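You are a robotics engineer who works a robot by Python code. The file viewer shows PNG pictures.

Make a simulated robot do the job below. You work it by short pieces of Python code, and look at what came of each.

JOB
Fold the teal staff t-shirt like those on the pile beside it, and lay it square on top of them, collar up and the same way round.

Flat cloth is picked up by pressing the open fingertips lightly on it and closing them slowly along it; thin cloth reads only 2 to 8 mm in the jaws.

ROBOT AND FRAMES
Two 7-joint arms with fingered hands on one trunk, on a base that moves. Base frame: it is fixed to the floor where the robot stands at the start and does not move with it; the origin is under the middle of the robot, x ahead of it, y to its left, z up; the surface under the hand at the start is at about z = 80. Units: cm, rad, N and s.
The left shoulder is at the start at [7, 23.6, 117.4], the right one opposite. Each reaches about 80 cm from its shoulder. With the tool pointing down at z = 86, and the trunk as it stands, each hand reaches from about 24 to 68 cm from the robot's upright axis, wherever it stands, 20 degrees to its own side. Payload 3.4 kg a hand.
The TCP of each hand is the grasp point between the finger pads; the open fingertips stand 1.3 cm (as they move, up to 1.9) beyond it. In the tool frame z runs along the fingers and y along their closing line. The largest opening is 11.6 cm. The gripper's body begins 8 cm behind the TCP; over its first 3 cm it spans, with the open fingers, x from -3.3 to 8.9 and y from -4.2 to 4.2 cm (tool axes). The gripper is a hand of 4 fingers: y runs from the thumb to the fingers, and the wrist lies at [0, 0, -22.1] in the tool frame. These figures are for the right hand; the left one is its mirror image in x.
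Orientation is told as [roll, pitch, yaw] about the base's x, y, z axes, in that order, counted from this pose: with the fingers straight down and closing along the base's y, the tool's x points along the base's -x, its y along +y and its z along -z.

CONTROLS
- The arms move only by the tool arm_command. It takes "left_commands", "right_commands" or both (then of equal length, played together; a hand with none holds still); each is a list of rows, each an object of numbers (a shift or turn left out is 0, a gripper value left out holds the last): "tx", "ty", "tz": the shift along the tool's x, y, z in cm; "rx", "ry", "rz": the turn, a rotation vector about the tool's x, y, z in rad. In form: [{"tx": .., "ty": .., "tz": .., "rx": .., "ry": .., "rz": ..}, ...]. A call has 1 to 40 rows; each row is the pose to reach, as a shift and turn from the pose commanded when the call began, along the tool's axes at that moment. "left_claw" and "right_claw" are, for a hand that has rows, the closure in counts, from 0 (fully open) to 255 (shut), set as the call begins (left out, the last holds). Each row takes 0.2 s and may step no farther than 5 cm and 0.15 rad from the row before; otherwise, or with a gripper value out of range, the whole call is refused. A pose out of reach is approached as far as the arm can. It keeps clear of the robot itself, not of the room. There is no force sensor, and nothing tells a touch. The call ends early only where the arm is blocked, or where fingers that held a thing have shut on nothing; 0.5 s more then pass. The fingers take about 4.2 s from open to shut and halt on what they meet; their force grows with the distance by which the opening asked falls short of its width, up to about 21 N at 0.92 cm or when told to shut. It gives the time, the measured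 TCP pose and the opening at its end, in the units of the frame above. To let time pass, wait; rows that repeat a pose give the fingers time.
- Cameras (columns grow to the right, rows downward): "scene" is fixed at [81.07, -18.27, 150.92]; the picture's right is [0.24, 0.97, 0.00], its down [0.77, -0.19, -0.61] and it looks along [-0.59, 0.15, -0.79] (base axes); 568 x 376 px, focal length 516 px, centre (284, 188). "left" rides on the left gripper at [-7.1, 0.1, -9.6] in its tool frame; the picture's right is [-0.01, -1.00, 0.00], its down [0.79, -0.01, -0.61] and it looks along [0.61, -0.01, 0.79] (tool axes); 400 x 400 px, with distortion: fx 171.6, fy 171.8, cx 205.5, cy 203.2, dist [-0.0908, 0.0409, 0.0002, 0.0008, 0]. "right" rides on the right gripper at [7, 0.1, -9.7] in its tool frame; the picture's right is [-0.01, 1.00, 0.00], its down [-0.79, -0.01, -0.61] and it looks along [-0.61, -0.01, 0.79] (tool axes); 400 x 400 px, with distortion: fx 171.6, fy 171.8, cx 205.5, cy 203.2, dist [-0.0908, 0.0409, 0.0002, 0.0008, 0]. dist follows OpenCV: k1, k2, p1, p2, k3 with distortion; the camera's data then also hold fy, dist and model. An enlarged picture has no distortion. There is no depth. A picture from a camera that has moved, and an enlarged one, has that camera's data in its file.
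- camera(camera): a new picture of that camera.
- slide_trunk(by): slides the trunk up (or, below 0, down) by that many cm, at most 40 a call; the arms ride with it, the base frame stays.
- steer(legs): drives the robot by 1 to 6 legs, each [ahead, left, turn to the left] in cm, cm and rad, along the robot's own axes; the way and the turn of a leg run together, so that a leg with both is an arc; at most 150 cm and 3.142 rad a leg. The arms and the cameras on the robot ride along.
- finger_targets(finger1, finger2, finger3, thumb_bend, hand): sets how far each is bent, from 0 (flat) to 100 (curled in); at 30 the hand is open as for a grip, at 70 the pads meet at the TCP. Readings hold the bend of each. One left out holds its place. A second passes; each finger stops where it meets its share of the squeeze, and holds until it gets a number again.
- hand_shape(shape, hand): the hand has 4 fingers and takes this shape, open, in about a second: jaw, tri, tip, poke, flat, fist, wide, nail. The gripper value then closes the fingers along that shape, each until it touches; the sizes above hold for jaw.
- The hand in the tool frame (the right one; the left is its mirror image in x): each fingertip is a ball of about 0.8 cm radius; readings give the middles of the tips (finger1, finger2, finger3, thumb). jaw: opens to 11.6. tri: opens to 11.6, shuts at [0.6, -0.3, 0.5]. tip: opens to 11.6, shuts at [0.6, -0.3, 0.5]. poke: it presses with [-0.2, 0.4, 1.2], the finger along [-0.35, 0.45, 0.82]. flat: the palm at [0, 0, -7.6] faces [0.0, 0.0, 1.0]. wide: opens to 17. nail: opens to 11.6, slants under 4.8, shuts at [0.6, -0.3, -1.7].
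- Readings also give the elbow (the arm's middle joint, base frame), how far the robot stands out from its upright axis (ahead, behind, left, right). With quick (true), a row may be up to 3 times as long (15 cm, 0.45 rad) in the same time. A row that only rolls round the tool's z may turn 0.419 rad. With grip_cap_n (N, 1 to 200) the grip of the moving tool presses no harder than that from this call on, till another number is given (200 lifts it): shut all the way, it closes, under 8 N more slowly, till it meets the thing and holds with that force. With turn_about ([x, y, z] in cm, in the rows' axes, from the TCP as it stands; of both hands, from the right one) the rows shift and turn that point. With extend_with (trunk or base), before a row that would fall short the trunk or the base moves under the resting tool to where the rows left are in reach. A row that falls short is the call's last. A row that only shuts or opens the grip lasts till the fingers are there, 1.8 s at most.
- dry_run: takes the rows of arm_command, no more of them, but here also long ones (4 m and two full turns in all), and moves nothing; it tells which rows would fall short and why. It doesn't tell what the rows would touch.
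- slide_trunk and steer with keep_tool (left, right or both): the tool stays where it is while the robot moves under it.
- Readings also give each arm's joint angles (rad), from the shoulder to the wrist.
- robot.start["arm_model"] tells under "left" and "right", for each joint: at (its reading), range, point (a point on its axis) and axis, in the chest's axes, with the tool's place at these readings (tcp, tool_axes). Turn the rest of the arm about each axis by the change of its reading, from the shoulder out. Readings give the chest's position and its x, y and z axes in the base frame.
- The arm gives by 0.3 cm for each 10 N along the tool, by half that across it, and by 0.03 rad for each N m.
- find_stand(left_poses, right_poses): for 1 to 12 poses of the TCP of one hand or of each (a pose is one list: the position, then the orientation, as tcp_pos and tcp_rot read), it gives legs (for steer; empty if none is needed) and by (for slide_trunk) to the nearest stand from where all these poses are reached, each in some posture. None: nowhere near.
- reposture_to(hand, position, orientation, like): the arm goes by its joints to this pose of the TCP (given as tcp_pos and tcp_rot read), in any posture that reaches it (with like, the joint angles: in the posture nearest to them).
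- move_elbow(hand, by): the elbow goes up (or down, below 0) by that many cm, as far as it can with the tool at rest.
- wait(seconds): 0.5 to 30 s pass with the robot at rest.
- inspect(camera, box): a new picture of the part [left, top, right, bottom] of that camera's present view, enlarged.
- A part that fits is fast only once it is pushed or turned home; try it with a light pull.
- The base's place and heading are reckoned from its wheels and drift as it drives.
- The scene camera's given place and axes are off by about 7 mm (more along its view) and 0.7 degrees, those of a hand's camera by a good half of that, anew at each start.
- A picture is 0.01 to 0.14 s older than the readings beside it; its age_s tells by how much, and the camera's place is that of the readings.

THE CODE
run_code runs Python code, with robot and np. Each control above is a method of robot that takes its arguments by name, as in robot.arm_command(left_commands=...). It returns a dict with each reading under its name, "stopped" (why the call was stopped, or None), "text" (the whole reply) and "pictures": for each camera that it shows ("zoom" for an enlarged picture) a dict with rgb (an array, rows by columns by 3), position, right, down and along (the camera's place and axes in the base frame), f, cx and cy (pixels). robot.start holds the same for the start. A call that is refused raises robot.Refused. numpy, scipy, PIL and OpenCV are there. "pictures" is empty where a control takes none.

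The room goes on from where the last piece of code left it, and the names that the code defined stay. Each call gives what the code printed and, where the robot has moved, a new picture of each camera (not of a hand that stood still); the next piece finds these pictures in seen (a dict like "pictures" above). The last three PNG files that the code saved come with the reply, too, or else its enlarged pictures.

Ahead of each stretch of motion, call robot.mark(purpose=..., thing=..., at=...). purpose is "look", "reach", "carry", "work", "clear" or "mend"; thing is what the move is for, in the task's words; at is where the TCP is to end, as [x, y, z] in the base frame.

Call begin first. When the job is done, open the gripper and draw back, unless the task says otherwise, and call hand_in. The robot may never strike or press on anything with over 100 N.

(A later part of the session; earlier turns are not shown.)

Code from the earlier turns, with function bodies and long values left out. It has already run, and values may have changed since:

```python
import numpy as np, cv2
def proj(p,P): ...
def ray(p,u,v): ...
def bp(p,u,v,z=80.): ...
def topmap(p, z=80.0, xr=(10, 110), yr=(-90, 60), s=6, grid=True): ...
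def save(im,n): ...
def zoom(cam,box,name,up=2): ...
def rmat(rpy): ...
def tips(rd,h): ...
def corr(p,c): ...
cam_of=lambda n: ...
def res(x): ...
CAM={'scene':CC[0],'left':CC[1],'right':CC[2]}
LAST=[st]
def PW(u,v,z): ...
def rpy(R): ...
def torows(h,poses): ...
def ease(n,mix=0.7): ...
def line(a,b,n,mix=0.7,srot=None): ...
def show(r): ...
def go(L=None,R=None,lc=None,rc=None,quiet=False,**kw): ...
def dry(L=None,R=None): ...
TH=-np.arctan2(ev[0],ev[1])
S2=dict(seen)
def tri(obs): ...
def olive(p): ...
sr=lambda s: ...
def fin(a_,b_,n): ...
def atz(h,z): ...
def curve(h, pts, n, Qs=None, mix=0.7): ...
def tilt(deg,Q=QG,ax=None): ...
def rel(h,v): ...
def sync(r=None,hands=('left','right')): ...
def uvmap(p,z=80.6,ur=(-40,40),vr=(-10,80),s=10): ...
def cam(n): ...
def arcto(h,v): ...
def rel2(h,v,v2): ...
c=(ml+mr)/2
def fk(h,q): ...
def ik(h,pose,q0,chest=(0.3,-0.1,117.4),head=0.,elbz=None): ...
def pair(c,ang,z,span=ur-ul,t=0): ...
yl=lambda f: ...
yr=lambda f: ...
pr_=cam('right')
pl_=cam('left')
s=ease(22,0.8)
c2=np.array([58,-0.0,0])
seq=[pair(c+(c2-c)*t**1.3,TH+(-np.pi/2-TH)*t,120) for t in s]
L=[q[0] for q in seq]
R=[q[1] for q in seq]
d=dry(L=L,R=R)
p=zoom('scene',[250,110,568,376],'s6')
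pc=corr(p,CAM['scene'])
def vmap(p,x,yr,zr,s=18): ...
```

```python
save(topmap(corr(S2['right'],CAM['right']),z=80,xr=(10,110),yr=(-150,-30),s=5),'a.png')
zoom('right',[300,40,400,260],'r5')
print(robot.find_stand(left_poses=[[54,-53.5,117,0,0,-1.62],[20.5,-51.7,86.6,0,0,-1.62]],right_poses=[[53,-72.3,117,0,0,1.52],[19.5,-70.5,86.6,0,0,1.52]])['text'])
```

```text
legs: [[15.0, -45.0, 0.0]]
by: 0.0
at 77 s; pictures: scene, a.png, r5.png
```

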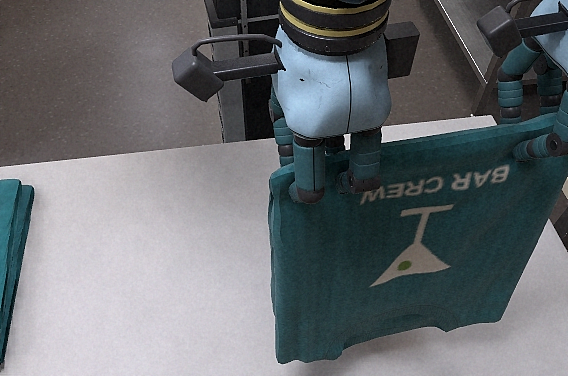

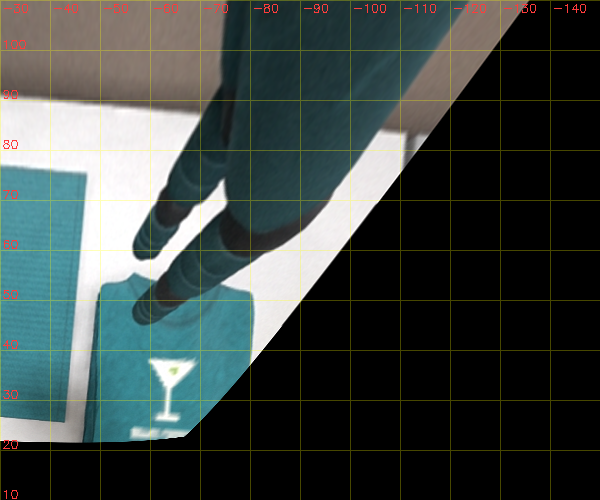

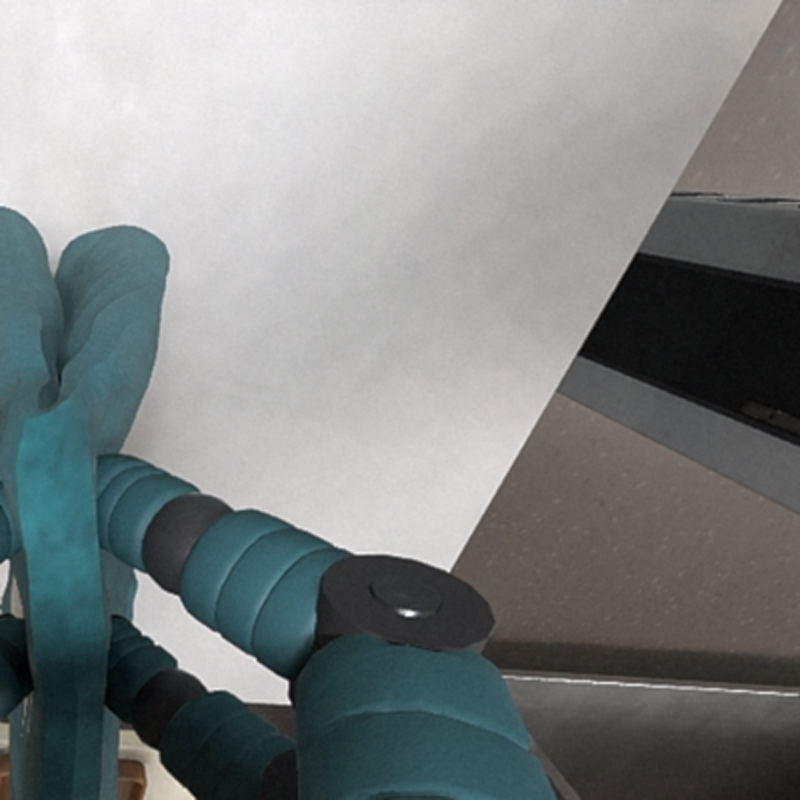

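```python
r=robot.steer(legs=[[-2.7,-59.9,-0.052]]);LAST[0]=r;print(r['text']);sync()
```

```text
time_s: 80.4
left_tcp_pos: [54.3, -54.94, 120.04]
left_tcp_rot: [0.007, 0.0, -1.627]
left_width: 1.14
left_shape: jaw
left_bend: [68.0, 69.0, 70.0, 68.0]
left_fingertips: [[-1.87, 1.12, 0.4], [1.88, 1.1, 0.11], [1.89, -0.99, 0.12], [-1.9, -0.82, 0.28]]
left_joint angles: [1.614, 0.3, -1.56, 1.089, -1.552, 1.604, -2.346]
left_elbow: [31.5, -34.1, 141.2]
right_tcp_pos: [53.06, -73.74, 120.23]
right_tcp_rot: [-0.002, -0.002, 1.51]
right_width: 0.57
right_shape: jaw
right_bend: [69.0, 69.0, 70.0, 69.0]
right_fingertips: [[1.9, 1.1, 0.46], [-1.95, 0.94, 0.47], [-1.93, -0.95, 0.39], [1.68, -0.94, 0.45]]
right_joint angles: [1.782, 0.278, -1.855, 1.087, -1.288, 1.464, 0.766]
right_elbow: [27.6, -91.4, 144.8]
trunk travel left (down, up): [-90.6, 3.4]
robot x, y, heading: [-4.05, -60.97, -0.057]
stands out: [64.0, 26.0, 36.0, 36.0]
chest position: [-3.64, -60.8, 139.93]
chest axes: [[0.9981, -0.0616, -0.0039], [0.0616, 0.9981, -0.0011], [0.004, 0.0009, 1.0]]
at 80 s; pictures: scene, right, left
```

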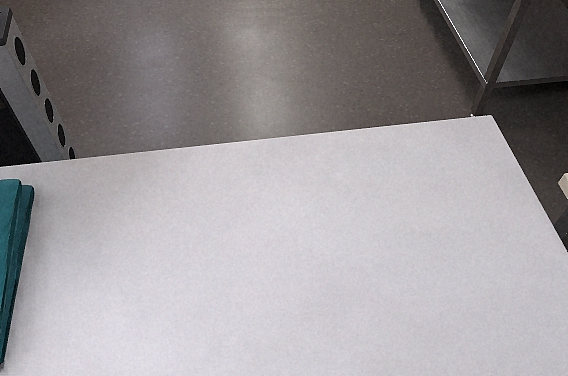

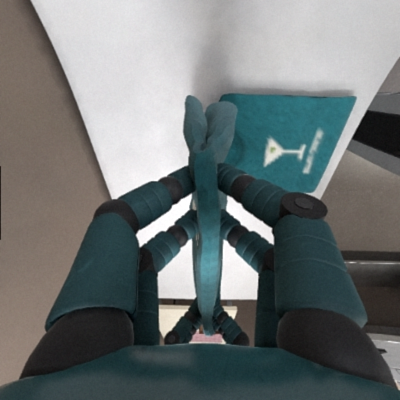

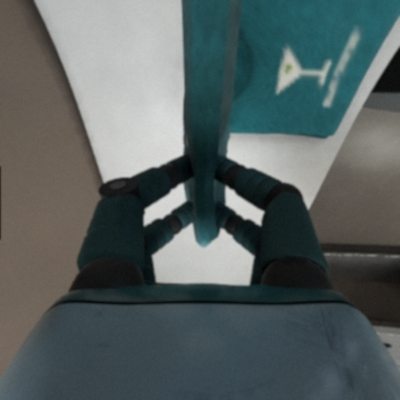

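```python
zr=corr(zoom('right',[200,60,380,240],'r7'),CAM['right']);zl=corr(zoom('left',[200,0,400,200],'l7'),CAM['left'])
save(np.hstack([topmap(zr,z=83.2,xr=(10,60),yr=(-85,-42),s=14),topmap(zl,z=83.2,xr=(10,60),yr=(-85,-42),s=14)]),'b.png')
o1=olive(zr);o2=olive(zl);print(o1,o2,bp(zr,*o1[:2],83.3),bp(zl,*o2[:2],83.3),tri([(zr,*o1[:2]),(zl,*o2[:2])]))
```

```text
(np.float64(156.26829268292684), np.float64(202.6219512195122), 82) (np.float64(176.45669291338584), np.float64(135.29133858267716), 127) [ 35.872 -62.818  83.3  ] [ 35.691 -62.767  83.3  ] [ 35.753 -62.772  83.222]
at 82 s; pictures: r7.png, l7.png, b.png
```

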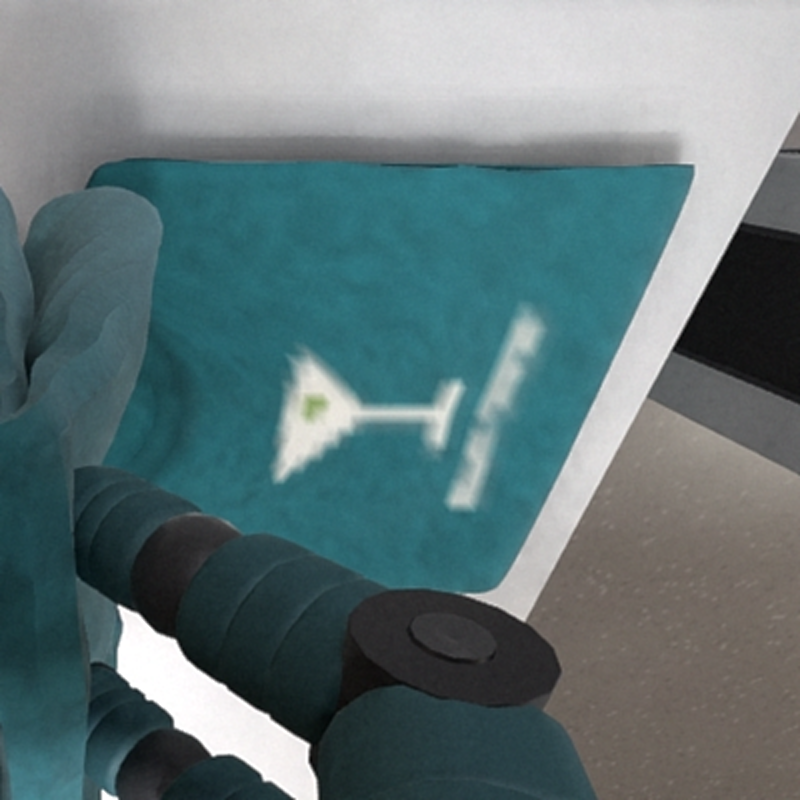

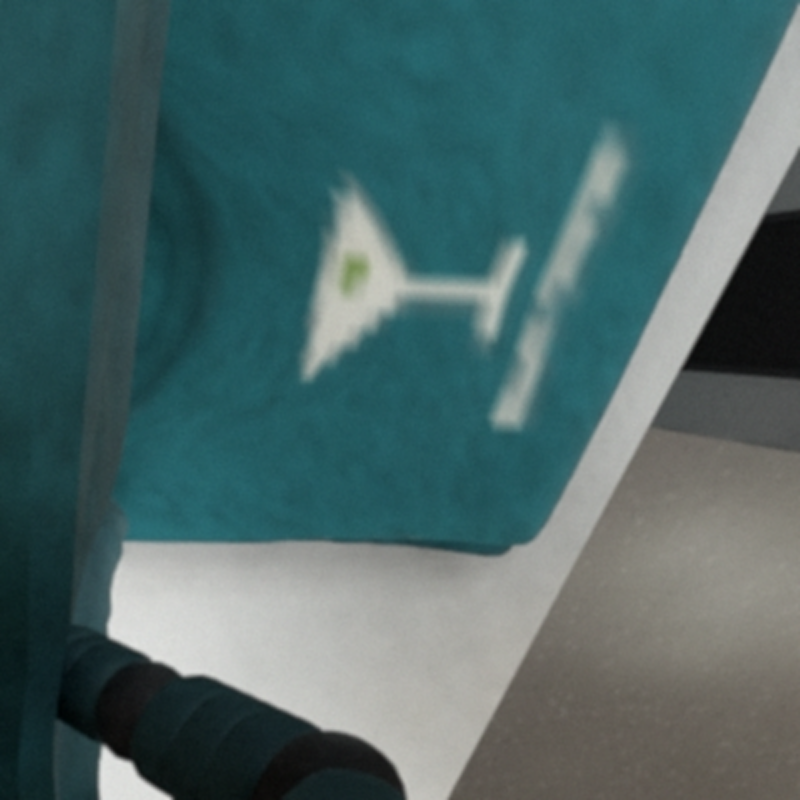

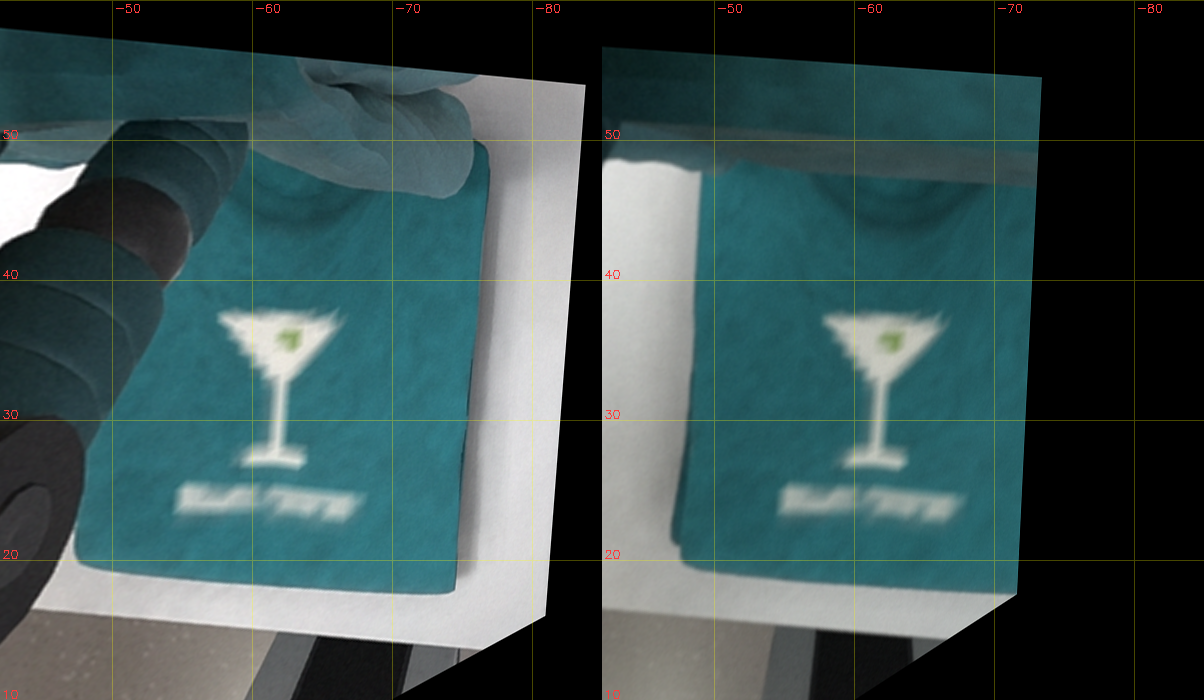

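```python
PA=np.radians(-4.0);N=np.array([18.3,-60.95,0]);A_=np.array([np.cos(PA),np.sin(PA),0]);B_=np.array([-np.sin(PA),np.cos(PA),0])
def pp(s,z,t,w=0.): return pair(N+s*A_+w*B_,PA-np.pi/2,z,t=t)
way=[(38.8,116.8,6),(36,113,10),(27,106.2,16),(16,97.2,23),(6.8,89.6,31),(2.6,86.9,35)]
W=[pp(*w) for w in way]
L=curve('left',[w[0][0] for w in W],38,[w[0][1] for w in W],mix=0.55)
R=curve('right',[w[1][0] for w in W],38,[w[1][1] for w in W],mix=0.55)
d=dry(L=L,R=R)
if 'every row is in reach' in d['text']:
    r=go(L=L,R=R)
    zoom('right',[0,40,280,320],'r5');zoom('left',[0,0,280,280],'l5');zoom('scene',[0,160,140,376],'s6')
```

```text
left hand would fall short: row 32, 33, 34, 35, 36, 37, 38 (row 32: joint 3, 5 at its end (1 is at the shoulder); short by 1.1 cm and 0.017 rad; another posture of the arm reaches the last pose; with extend_with the robot looks for a place from which the rows are in reach)
right hand would fall short: row 35, 36, 37, 38 (row 35: joint 3, 5 at its end (1 is at the shoulder); short by 1.1 cm and 0.017 rad; another posture of the arm reaches the last pose; with extend_with the robot looks for a place from which the rows are in reach)
left fingertips at the last pose, as now bent (base frame): [[22.5, -53.8, 87.2], [22.6, -50.0, 87.4], [20.9, -49.9, 86.2], [20.9, -53.7, 86.2]]
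right fingertips at the last pose, as now bent (base frame): [[19.5, -72.4, 85.9], [19.8, -68.6, 85.9], [21.4, -68.8, 87.0], [21.1, -72.3, 87.0]]
at 82 s; pictures: scene
```

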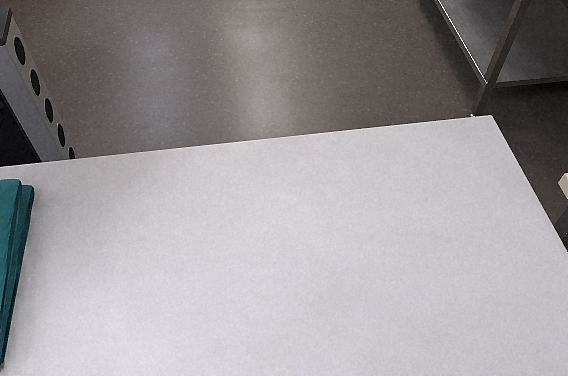

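```python
ql=np.array(LAST[0]['left_joint angles']);qr=np.array(LAST[0]['right_joint angles'])
for cz in(139.9,130):
  for t in(35,25,17):
    for ez in(-18,-12,-6):
        a_,b_=pp(2,86.5,t);print(cz,t,ez,ik('left',a_,ql,(-3.8,-60.8,cz),-0.06,ez)[:2],ik('right',b_,qr,(-3.8,-60.8,cz),-0.06,ez)[0])
def mk(te,zend=86.9,send=2.6,n=38):
    way=[(38.8,116.8,.17),(36,113,.3),(27,106.2,.46),(16,97.2,.66),(6.8,89.6,.88),(send,zend,1)]
    W=[pp(s,z,te*f) for s,z,f in way]
    return (curve('left',[w[0][0] for w in W],n,[w[0][1] for w in W],mix=0.55),curve('right',[w[1][0] for w in W],n,[w[1][1] for w in W],mix=0.55))
for te in(28,22,17):
    L,R=mk(te);e=pp(1.0,87.5,te);print(te);d=dry(L=L+[e[0]],R=R+[e[1]])
```

```text
139.9 35 -18 (array([ 0.904,  0.34 , -2.445,  1.919, -3.204,  1.472, -0.763]), np.float64(4.195532401757531e-05)) [ 0.924  0.218 -2.466  1.877 -3.104  1.5    2.443]
139.9 35 -12 (array([ 1.202, -0.244, -2.876,  1.919, -2.794,  1.385, -0.168]), np.float64(8.26052281084344e-05)) [ 1.193 -0.294 -2.838  1.877 -2.721  1.378  2.959]
139.9 35 -6 (array([ 1.116, -1.18 , -3.563,  1.923, -2.398,  0.913,  0.623]), np.float64(0.1082684414467252)) [ 1.117 -1.246 -3.57   1.879 -2.307  0.84   3.734]
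139.9 25 -18 (array([ 0.829,  0.524, -2.215,  1.972, -3.112,  1.325, -1.04 ]), np.float64(4.405986889593889e-05)) [ 0.875  0.398 -2.264  1.932 -3.032  1.359  2.19 ]
139.9 25 -12 (array([ 1.209,  0.086, -2.665,  1.972, -2.86 ,  1.243, -0.508]), np.float64(6.172658532414747e-05)) [ 1.206 -0.004 -2.647  1.932 -2.779  1.247  2.664]
139.9 25 -6 (array([ 1.421, -0.639, -3.055,  1.972, -2.64 ,  0.97 ,  0.2  ]), np.float64(0.0003492315015094505)) [ 1.421 -0.616 -2.98   1.933 -2.564  0.973  3.247]
139.9 17 -18 (array([ 0.775,  0.604, -2.054,  1.982, -2.956,  1.249, -1.24 ]), np.float64(4.420936262700523e-05)) [ 0.834  0.489 -2.117  1.944 -2.898  1.275  1.998]
139.9 17 -12 (array([ 1.193,  0.266, -2.525,  1.982, -2.782,  1.123, -0.761]), np.float64(5.869086046638763e-05)) [ 1.197  0.165 -2.52   1.944 -2.713  1.131  2.432]
139.9 17 -6 (array([ 1.443, -0.264, -2.865,  1.982, -2.679,  0.903, -0.183]), np.float64(0.00016346067984329693)) [ 1.438 -0.316 -2.827  1.944 -2.594  0.896  2.942]
130 35 -18 (array([ 0.735,  0.666, -2.088,  2.301, -3.338,  1.642, -1.187]), np.float64(4.141358491693836e-05)) [ 0.829  0.508 -2.16   2.254 -3.222  1.714  2.077]
130 35 -12 (array([ 1.187,  0.31 , -2.49 ,  2.301, -3.016,  1.66 , -0.698]), np.float64(4.367286489560812e-05)) [ 1.193  0.191 -2.463  2.254 -2.911  1.681  2.505]
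130 35 -6 (array([ 1.44 , -0.102, -2.683,  2.301, -2.747,  1.545, -0.272]), np.float64(6.104305790088915e-05)) [ 1.434 -0.168 -2.628  2.254 -2.658  1.541  2.876]
130 25 -18 (array([ 0.64 ,  0.75 , -1.858,  2.336, -3.134,  1.56 , -1.372]), np.float64(4.2249187082177286e-05)) [ 0.757  0.615 -1.958  2.291 -3.053  1.614  1.898]
130 25 -12 (array([ 1.143,  0.517, -2.31 ,  2.336, -2.912,  1.509, -0.948]), np.float64(4.532657109838572e-05)) [ 1.163  0.387 -2.304  2.291 -2.827  1.536  2.277]
130 25 -6 (array([ 1.433,  0.199, -2.546,  2.336, -2.745,  1.39 , -0.581]), np.float64(5.47136140958364e-05)) [ 1.43   0.1   -2.504  2.291 -2.657  1.397  2.605]
130 17 -18 (array([ 0.596,  0.775, -1.702,  2.332, -2.933,  1.532, -1.492]), np.float64(4.0115901455806124e-05)) [ 0.712  0.66  -1.808  2.289 -2.875  1.566  1.772]
130 17 -12 (array([ 1.104,  0.623, -2.167,  2.332, -2.755,  1.419, -1.127]), np.float64(4.4598444656818346e-05)) [ 1.134  0.498 -2.178  2.289 -2.692  1.441  2.105]
130 17 -6 (array([ 1.421,  0.369, -2.441,  2.332, -2.636,  1.269, -0.807]), np.float64(5.2957081908010486e-05)) [ 1.421  0.261 -2.41   2.289 -2.565  1.279  2.396]
28
left hand would fall short: row 35, 36, 37, 38, 39 (row 35: joint 3, 5 at its end (1 is at the shoulder); short by 0.7 cm and 0.017 rad; another posture of the arm reaches the last pose; with extend_with the robot looks for a place from which the rows are in reach)
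left fingertips at the last pose, as now bent (base frame): [[21.0, -53.7, 87.6], [21.1, -49.9, 87.9], [19.3, -49.8, 86.9], [19.3, -53.6, 86.8]]
right fingertips at the last pose, as now bent (base frame): [[17.8, -72.3, 86.6], [18.1, -68.5, 86.6], [19.8, -68.6, 87.5], [19.5, -72.2, 87.5]]
22
every row is in reach
left fingertips at the last pose, as now bent (base frame): [[21.0, -53.7, 87.5], [21.1, -49.9, 87.8], [19.2, -49.8, 87.0], [19.2, -53.6, 86.9]]
right fingertips at the last pose, as now bent (base frame): [[17.8, -72.3, 86.7], [18.0, -68.5, 86.7], [19.8, -68.6, 87.4], [19.5, -72.2, 87.4]]
17
every row is in reach
left fingertips at the last pose, as now bent (base frame): [[21.0, -53.7, 87.4], [21.2, -49.9, 87.7], [19.2, -49.8, 87.1], [19.2, -53.6, 87.0]]
right fingertips at the last pose, as now bent (base frame): [[17.7, -72.3, 86.8], [18.0, -68.5, 86.8], [19.8, -68.6, 87.3], [19.5, -72.2, 87.3]]
at 82 s; pictures: scene
```

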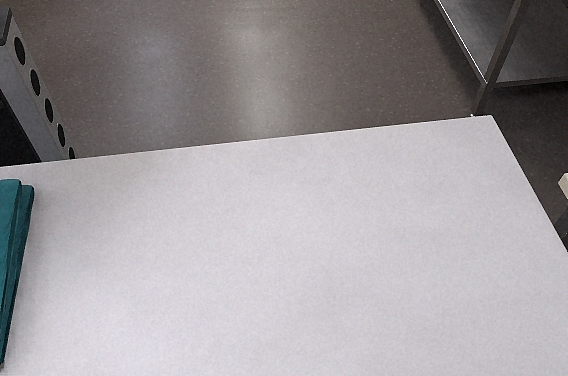

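```python
Lf,Rf=mk(21,zend=86.6,send=2.8)
r=go(L=Lf[:20],R=Rf[:20])
zoom('right',[60,40,280,260],'r5');zoom('left',[60,0,300,240],'l5');zoom('scene',[0,230,110,376],'s6')
```

```text
t 86.2 stopped None base [-4.05, -60.97, -0.057] chest [-3.76, -60.93, 139.81]
left [40.41, -53.2, 101.8] [0.199, -0.002, -1.637] err [-0.045 -0.124  0.005] w 1.1 bend [68.0, 69.0, 70.0, 68.0] tips [[-1.87, 1.12, 0.4], [1.88, 1.1, 0.11], [1.89, -0.99, 0.12], [-1.9, -0.82, 0.28]] q [1.333, 0.639, -1.824, 1.895, -2.1, 1.222, -1.749] elb [27.8, -25.1, 133.6]
right [39.15, -71.92, 101.82] [-0.202, 0.002, 1.498] err [-0.026 -0.087 -0.002] w 0.57 bend [69.0, 69.0, 70.0, 69.0] tips [[1.9, 1.1, 0.46], [-1.92, 1.0, 0.29], [-1.93, -0.95, 0.39], [1.68, -0.94, 0.45]] q [1.648, 0.438, -2.173, 1.864, -1.923, 0.995, 1.58] elb [26.5, -96.0, 140.2]
at 86 s; pictures: scene, right, left, r5.png, l5.png, s6.png
```

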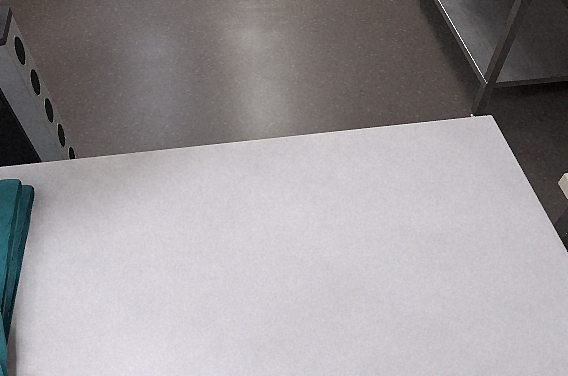

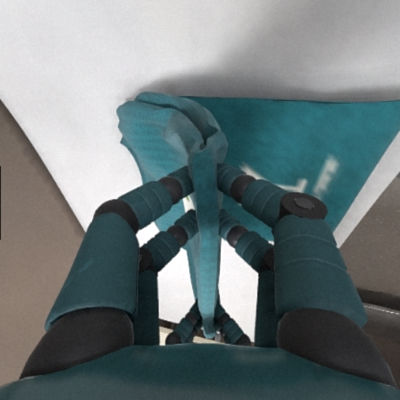

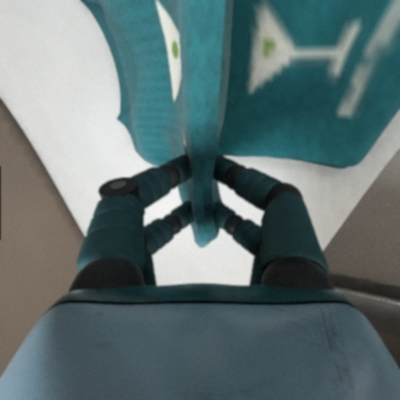

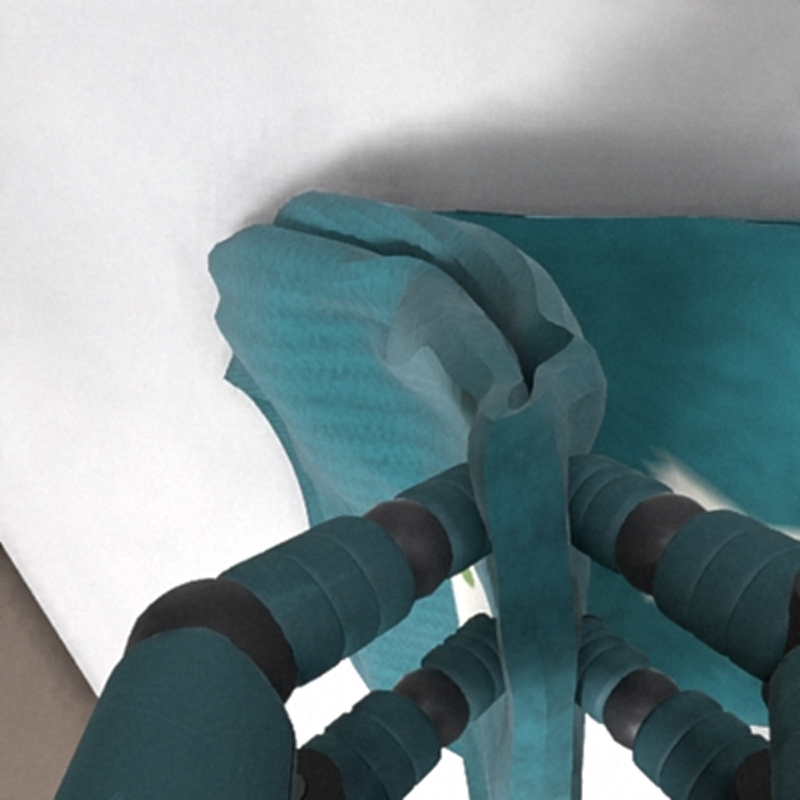

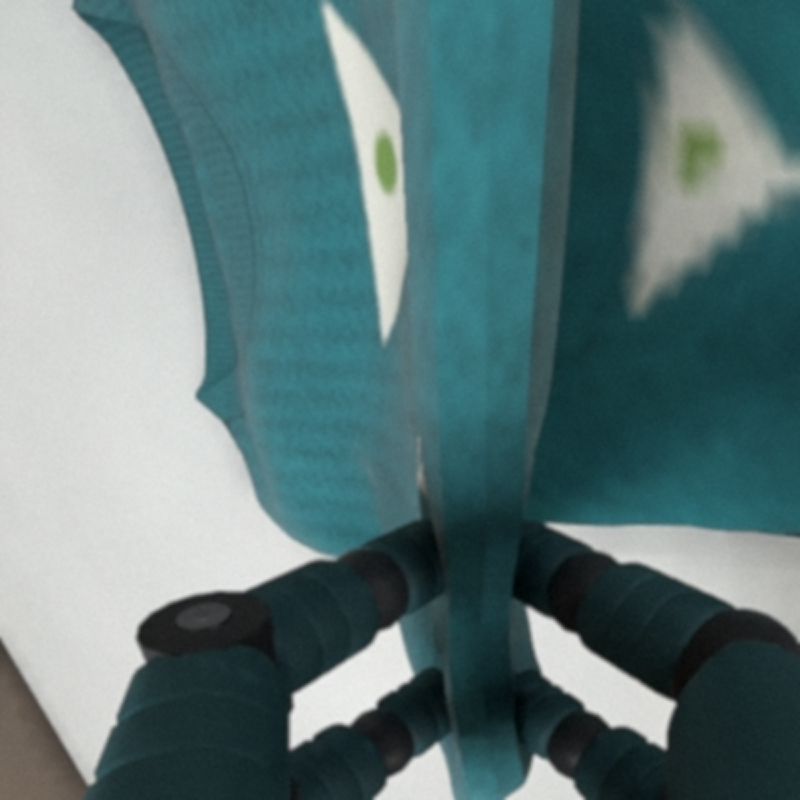

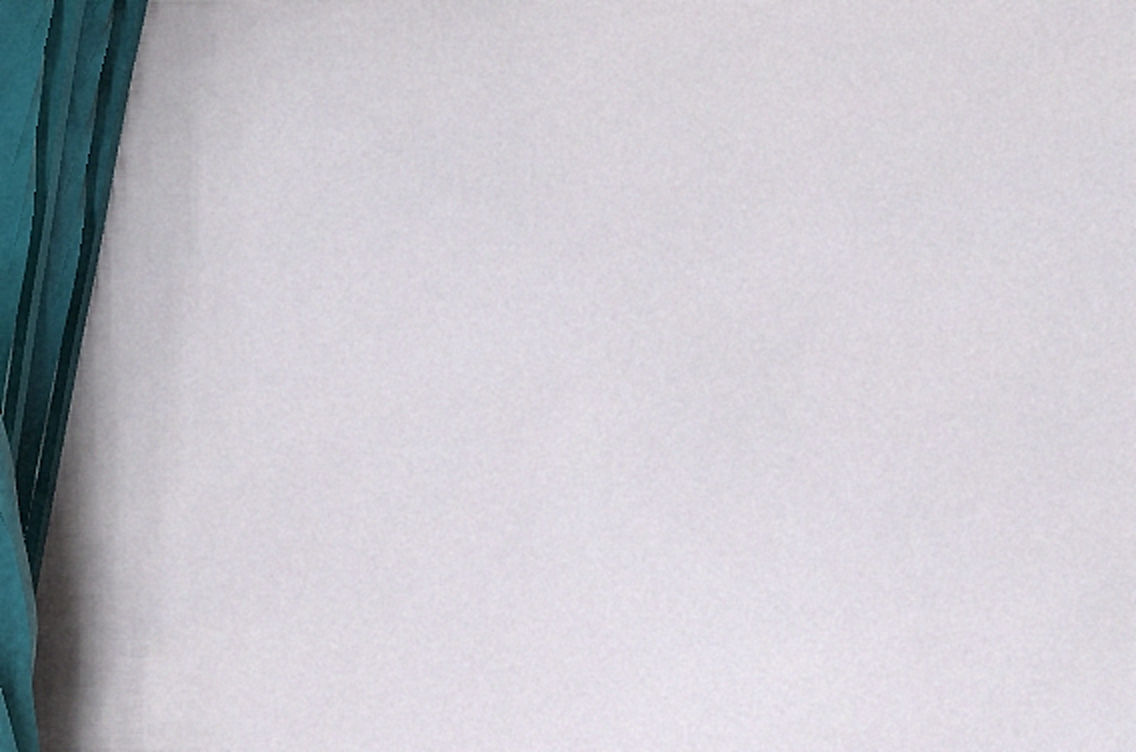

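```python
r=go(L=Lf[20:],R=Rf[20:])
zoom('right',[0,40,280,320],'r5');zoom('left',[0,0,280,280],'l5');zoom('scene',[0,150,110,376],'s6')
```

```text
t 90.3 stopped None base [-4.05, -60.97, -0.057] chest [-3.88, -60.94, 139.94]
left [21.72, -51.9, 86.66] [0.367, 0.0, -1.639] err [-0.029 -0.132  0.06 ] w 1.1 bend [68.0, 69.0, 70.0, 68.0] tips [[-1.87, 1.12, 0.4], [1.92, 1.09, 0.27], [1.89, -0.99, 0.12], [-1.9, -0.82, 0.28]] q [1.164, 0.276, -2.52, 1.983, -2.859, 1.196, -0.738] elb [28.2, -33.4, 127.2]
right [20.38, -70.58, 86.61] [-0.365, 0.0, 1.503] err [-0.057 -0.058  0.01 ] w 0.57 bend [69.0, 69.0, 69.0, 68.0] tips [[1.9, 1.1, 0.46], [-1.92, 1.0, 0.29], [-1.93, -0.95, 0.39], [1.68, -0.94, 0.45]] q [1.087, 0.264, -2.423, 1.939, -2.833, 1.244, 2.334] elb [23.8, -91.6, 125.5]
at 90 s; pictures: scene, right, left, r5.png, l5.png, s6.png
```

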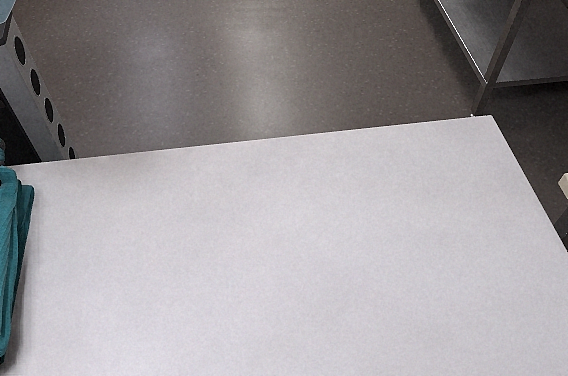

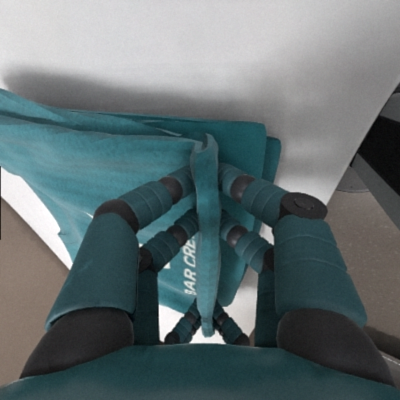

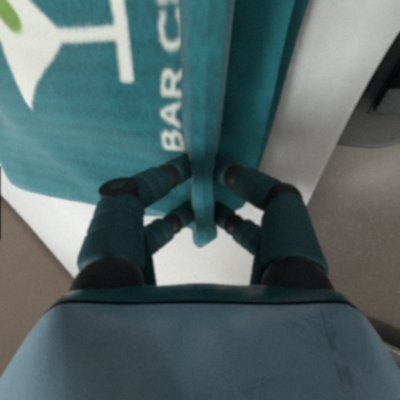

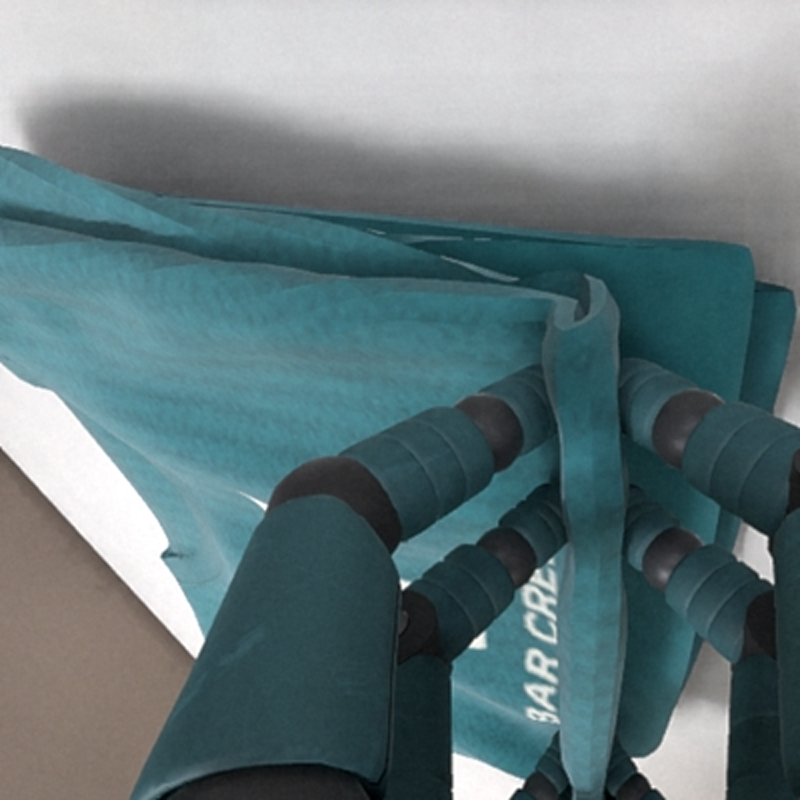

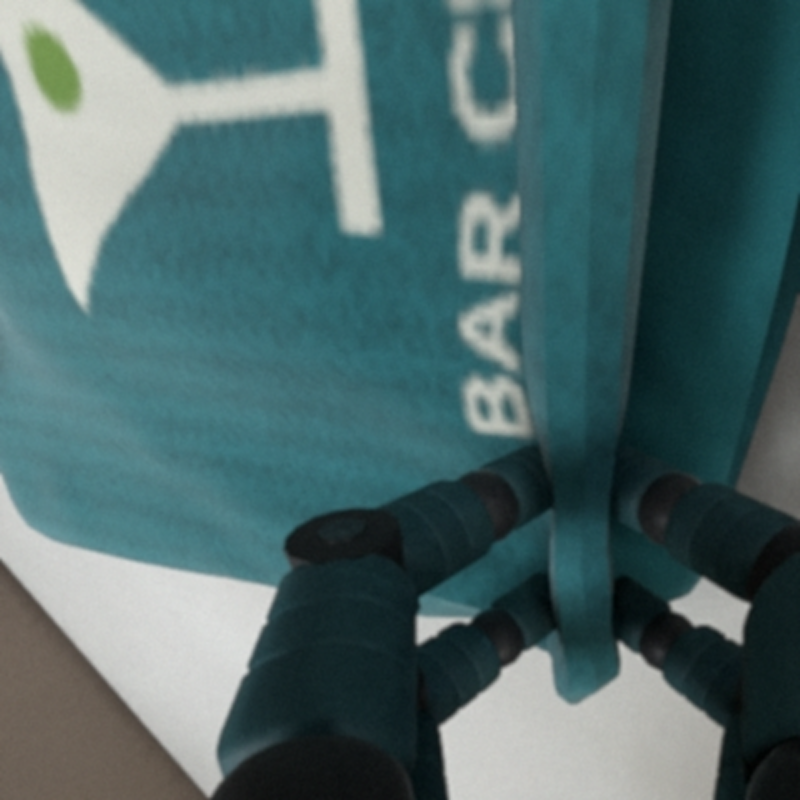

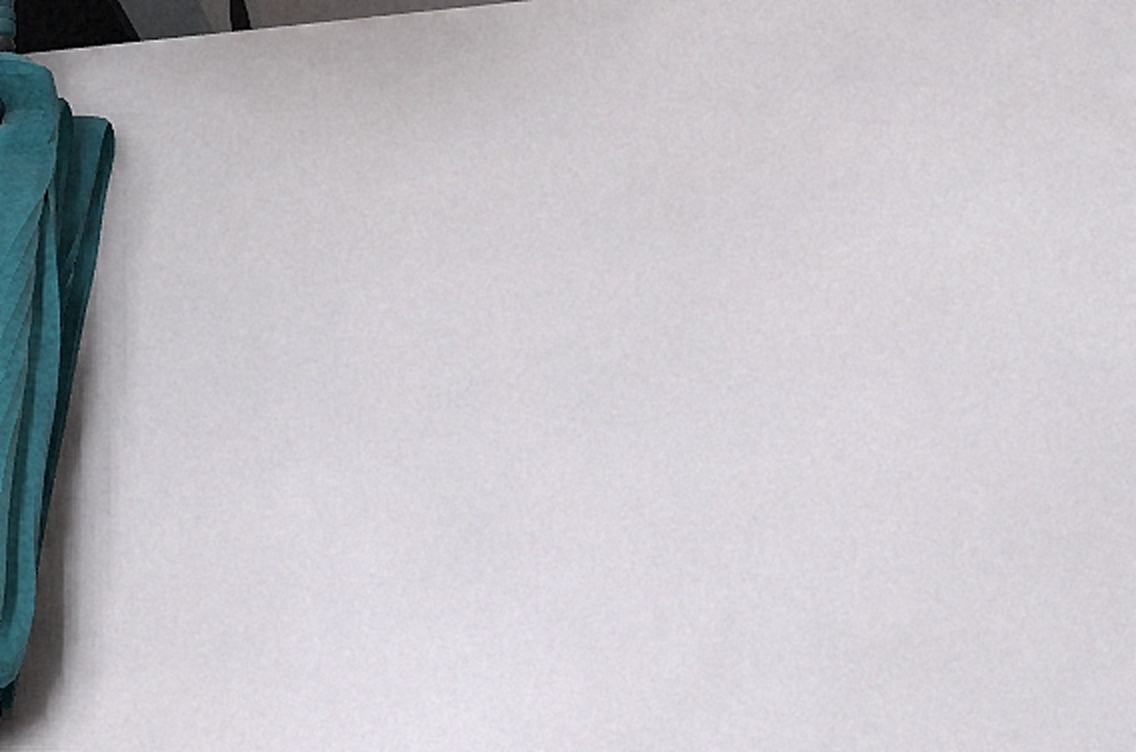

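```python
def swmap(p,z,sr=(-8,42),wr=(-22,22),s=14):
    ss=np.arange(sr[1],sr[0],-1/s);ws=np.arange(wr[1],wr[0],-1/s);Sg,Wg=np.meshgrid(ss,ws,indexing='ij')
    P=N+Sg[...,None]*A_+Wg[...,None]*B_+[0,0,z];u,v=proj(p,P)
    im=cv2.remap(np.ascontiguousarray(p['rgb']),u.astype('f4'),v.astype('f4'),cv2.INTER_CUBIC);ov=im.copy()
    for x in range(-5,int(sr[1])+1,5):
        q=int(round((sr[1]-x)*s));cv2.line(ov,(0,q),(im.shape[1],q),(255,255,0),1)
        for I in(im,ov):cv2.putText(I,str(x),(2,q-2),0,0.4,(255,60,60),1)
    for y in range(-20,21,5):
        c_=int(round((wr[1]-y)*s));cv2.line(ov,(c_,0),(c_,im.shape[0]),(255,255,0),1)
        for I in(im,ov):cv2.putText(I,str(y),(c_+2,12),0,0.4,(255,60,60),1)
    return cv2.addWeighted(im,0.8,ov,0.2,0)
pr_=cam('right');pl_=cam('left')
save(np.hstack([swmap(pl_,83.0),swmap(pr_,83.0)]),'a.png')
save(np.hstack([swmap(pl_,85.0),swmap(pr_,85.0)]),'b.png')
save(np.hstack([swmap(zl,83.0),swmap(zr,83.0)]),'c.png')
```

```text
at 90 s; pictures: a.png, b.png, c.png
```

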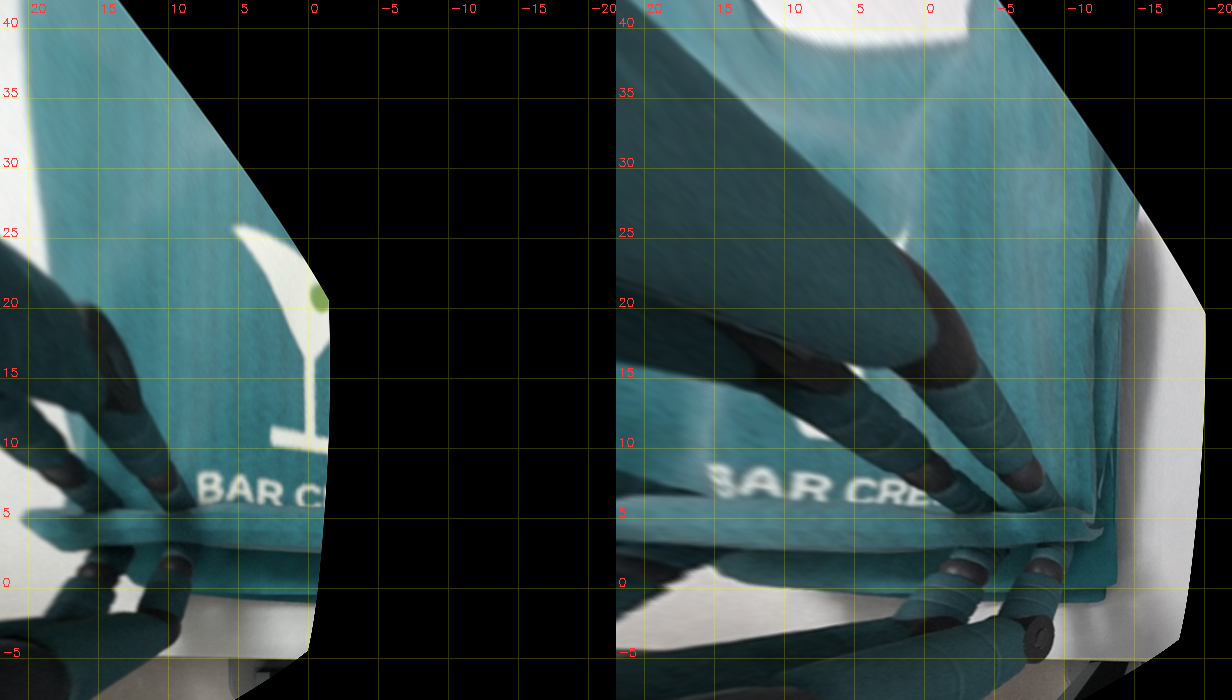

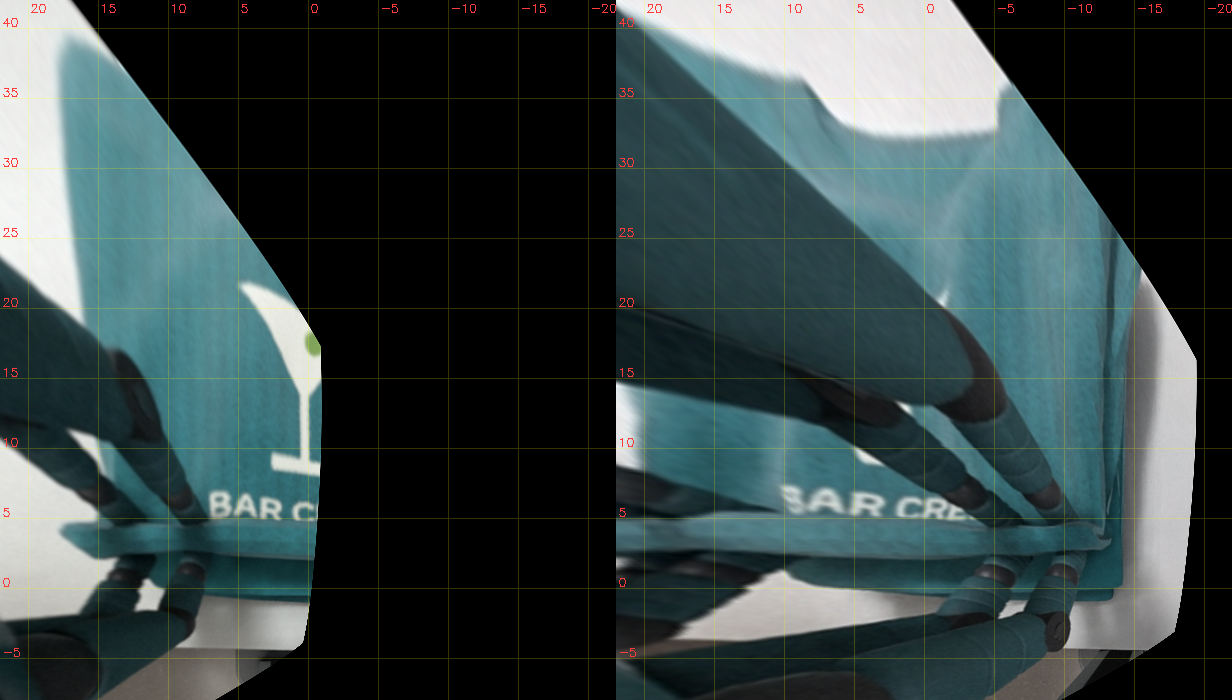

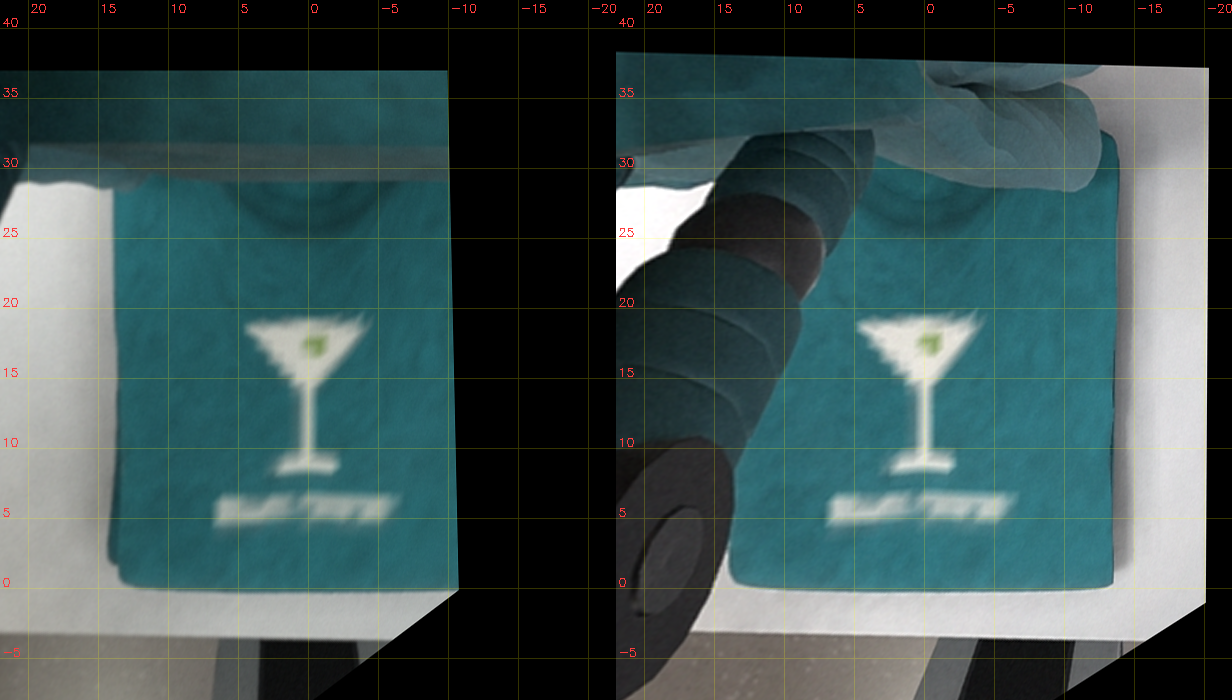

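```python
a1=[pp(2.5,86.4,21),pp(2.2,86.2,21)]
W=[pp(2.2,86.2,21)]*2+[pp(2.1,86.25,21),pp(1.9,86.4,21),pp(1.7,86.9,21),pp(1.6,87.9,20),pp(1.7,89.6,18.5)]
e=pp(6,108,0)
L=[w[0] for w in W]+line(W[-1][0],e[0],9,mix=0.4);R=[w[1] for w in W]+line(W[-1][1],e[1],9,mix=0.4)
d=dry(L=[w[0] for w in a1]+L,R=[w[1] for w in a1]+R)
if 'every row is in reach' in d['text']:
    r=go(L=[w[0] for w in a1],R=[w[1] for w in a1],quiet=True)
    robot.mark(purpose='clear',thing='folded teal t-shirt on the pile',at=[float(x) for x in e[1][0]])
    r=go(L=L,R=R,lc=110,rc=110)
    pr_=cam('right');pl_=cam('left')
    save(np.hstack([swmap(pl_,85.0),swmap(pr_,85.0)]),'b.png');zoom('right',[0,40,280,320],'r5');zoom('scene',[0,150,110,376],'s6')
```

```text
every row is in reach
left fingertips at the last pose, as now bent (base frame): [[25.9, -54.1, 107.6], [26.2, -50.3, 107.8], [24.1, -50.2, 107.9], [24.0, -54.0, 107.7]]
right fingertips at the last pose, as now bent (base frame): [[22.5, -72.7, 107.5], [22.8, -68.9, 107.6], [24.7, -69.0, 107.5], [24.4, -72.6, 107.5]]
t 95.7 stopped None base [-4.05, -60.97, -0.057] chest [-3.87, -60.93, 139.87]
left [24.89, -52.06, 108.02] [0.0, 0.003, -1.642] err [-0.051 -0.069  0.02 ] w 6.5 bend [47.0, 47.0, 47.0, 48.0] tips [[-1.94, 4.14, 0.38], [1.87, 4.09, 0.43], [1.9, -4.08, 0.52], [-1.93, -4.09, 0.37]] q [1.772, 0.646, -2.131, 2.389, -1.791, 1.161, -1.408] elb [28.2, -24.7, 143.0]
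right [23.55, -70.82, 108.0] [0.0, 0.0, 1.503] err [-0.08  -0.074  0.   ] w 6.69 bend [47.0, 47.0, 47.0, 47.0] tips [[1.84, 4.05, 0.5], [-1.87, 4.17, 0.52], [-1.85, -4.09, 0.5], [1.84, -4.12, 0.43]] q [1.682, 0.578, -2.039, 2.346, -1.796, 1.216, 1.792] elb [24.8, -99.2, 141.3]
at 96 s; pictures: scene, right, left, b.png, r5.png, s6.png
```

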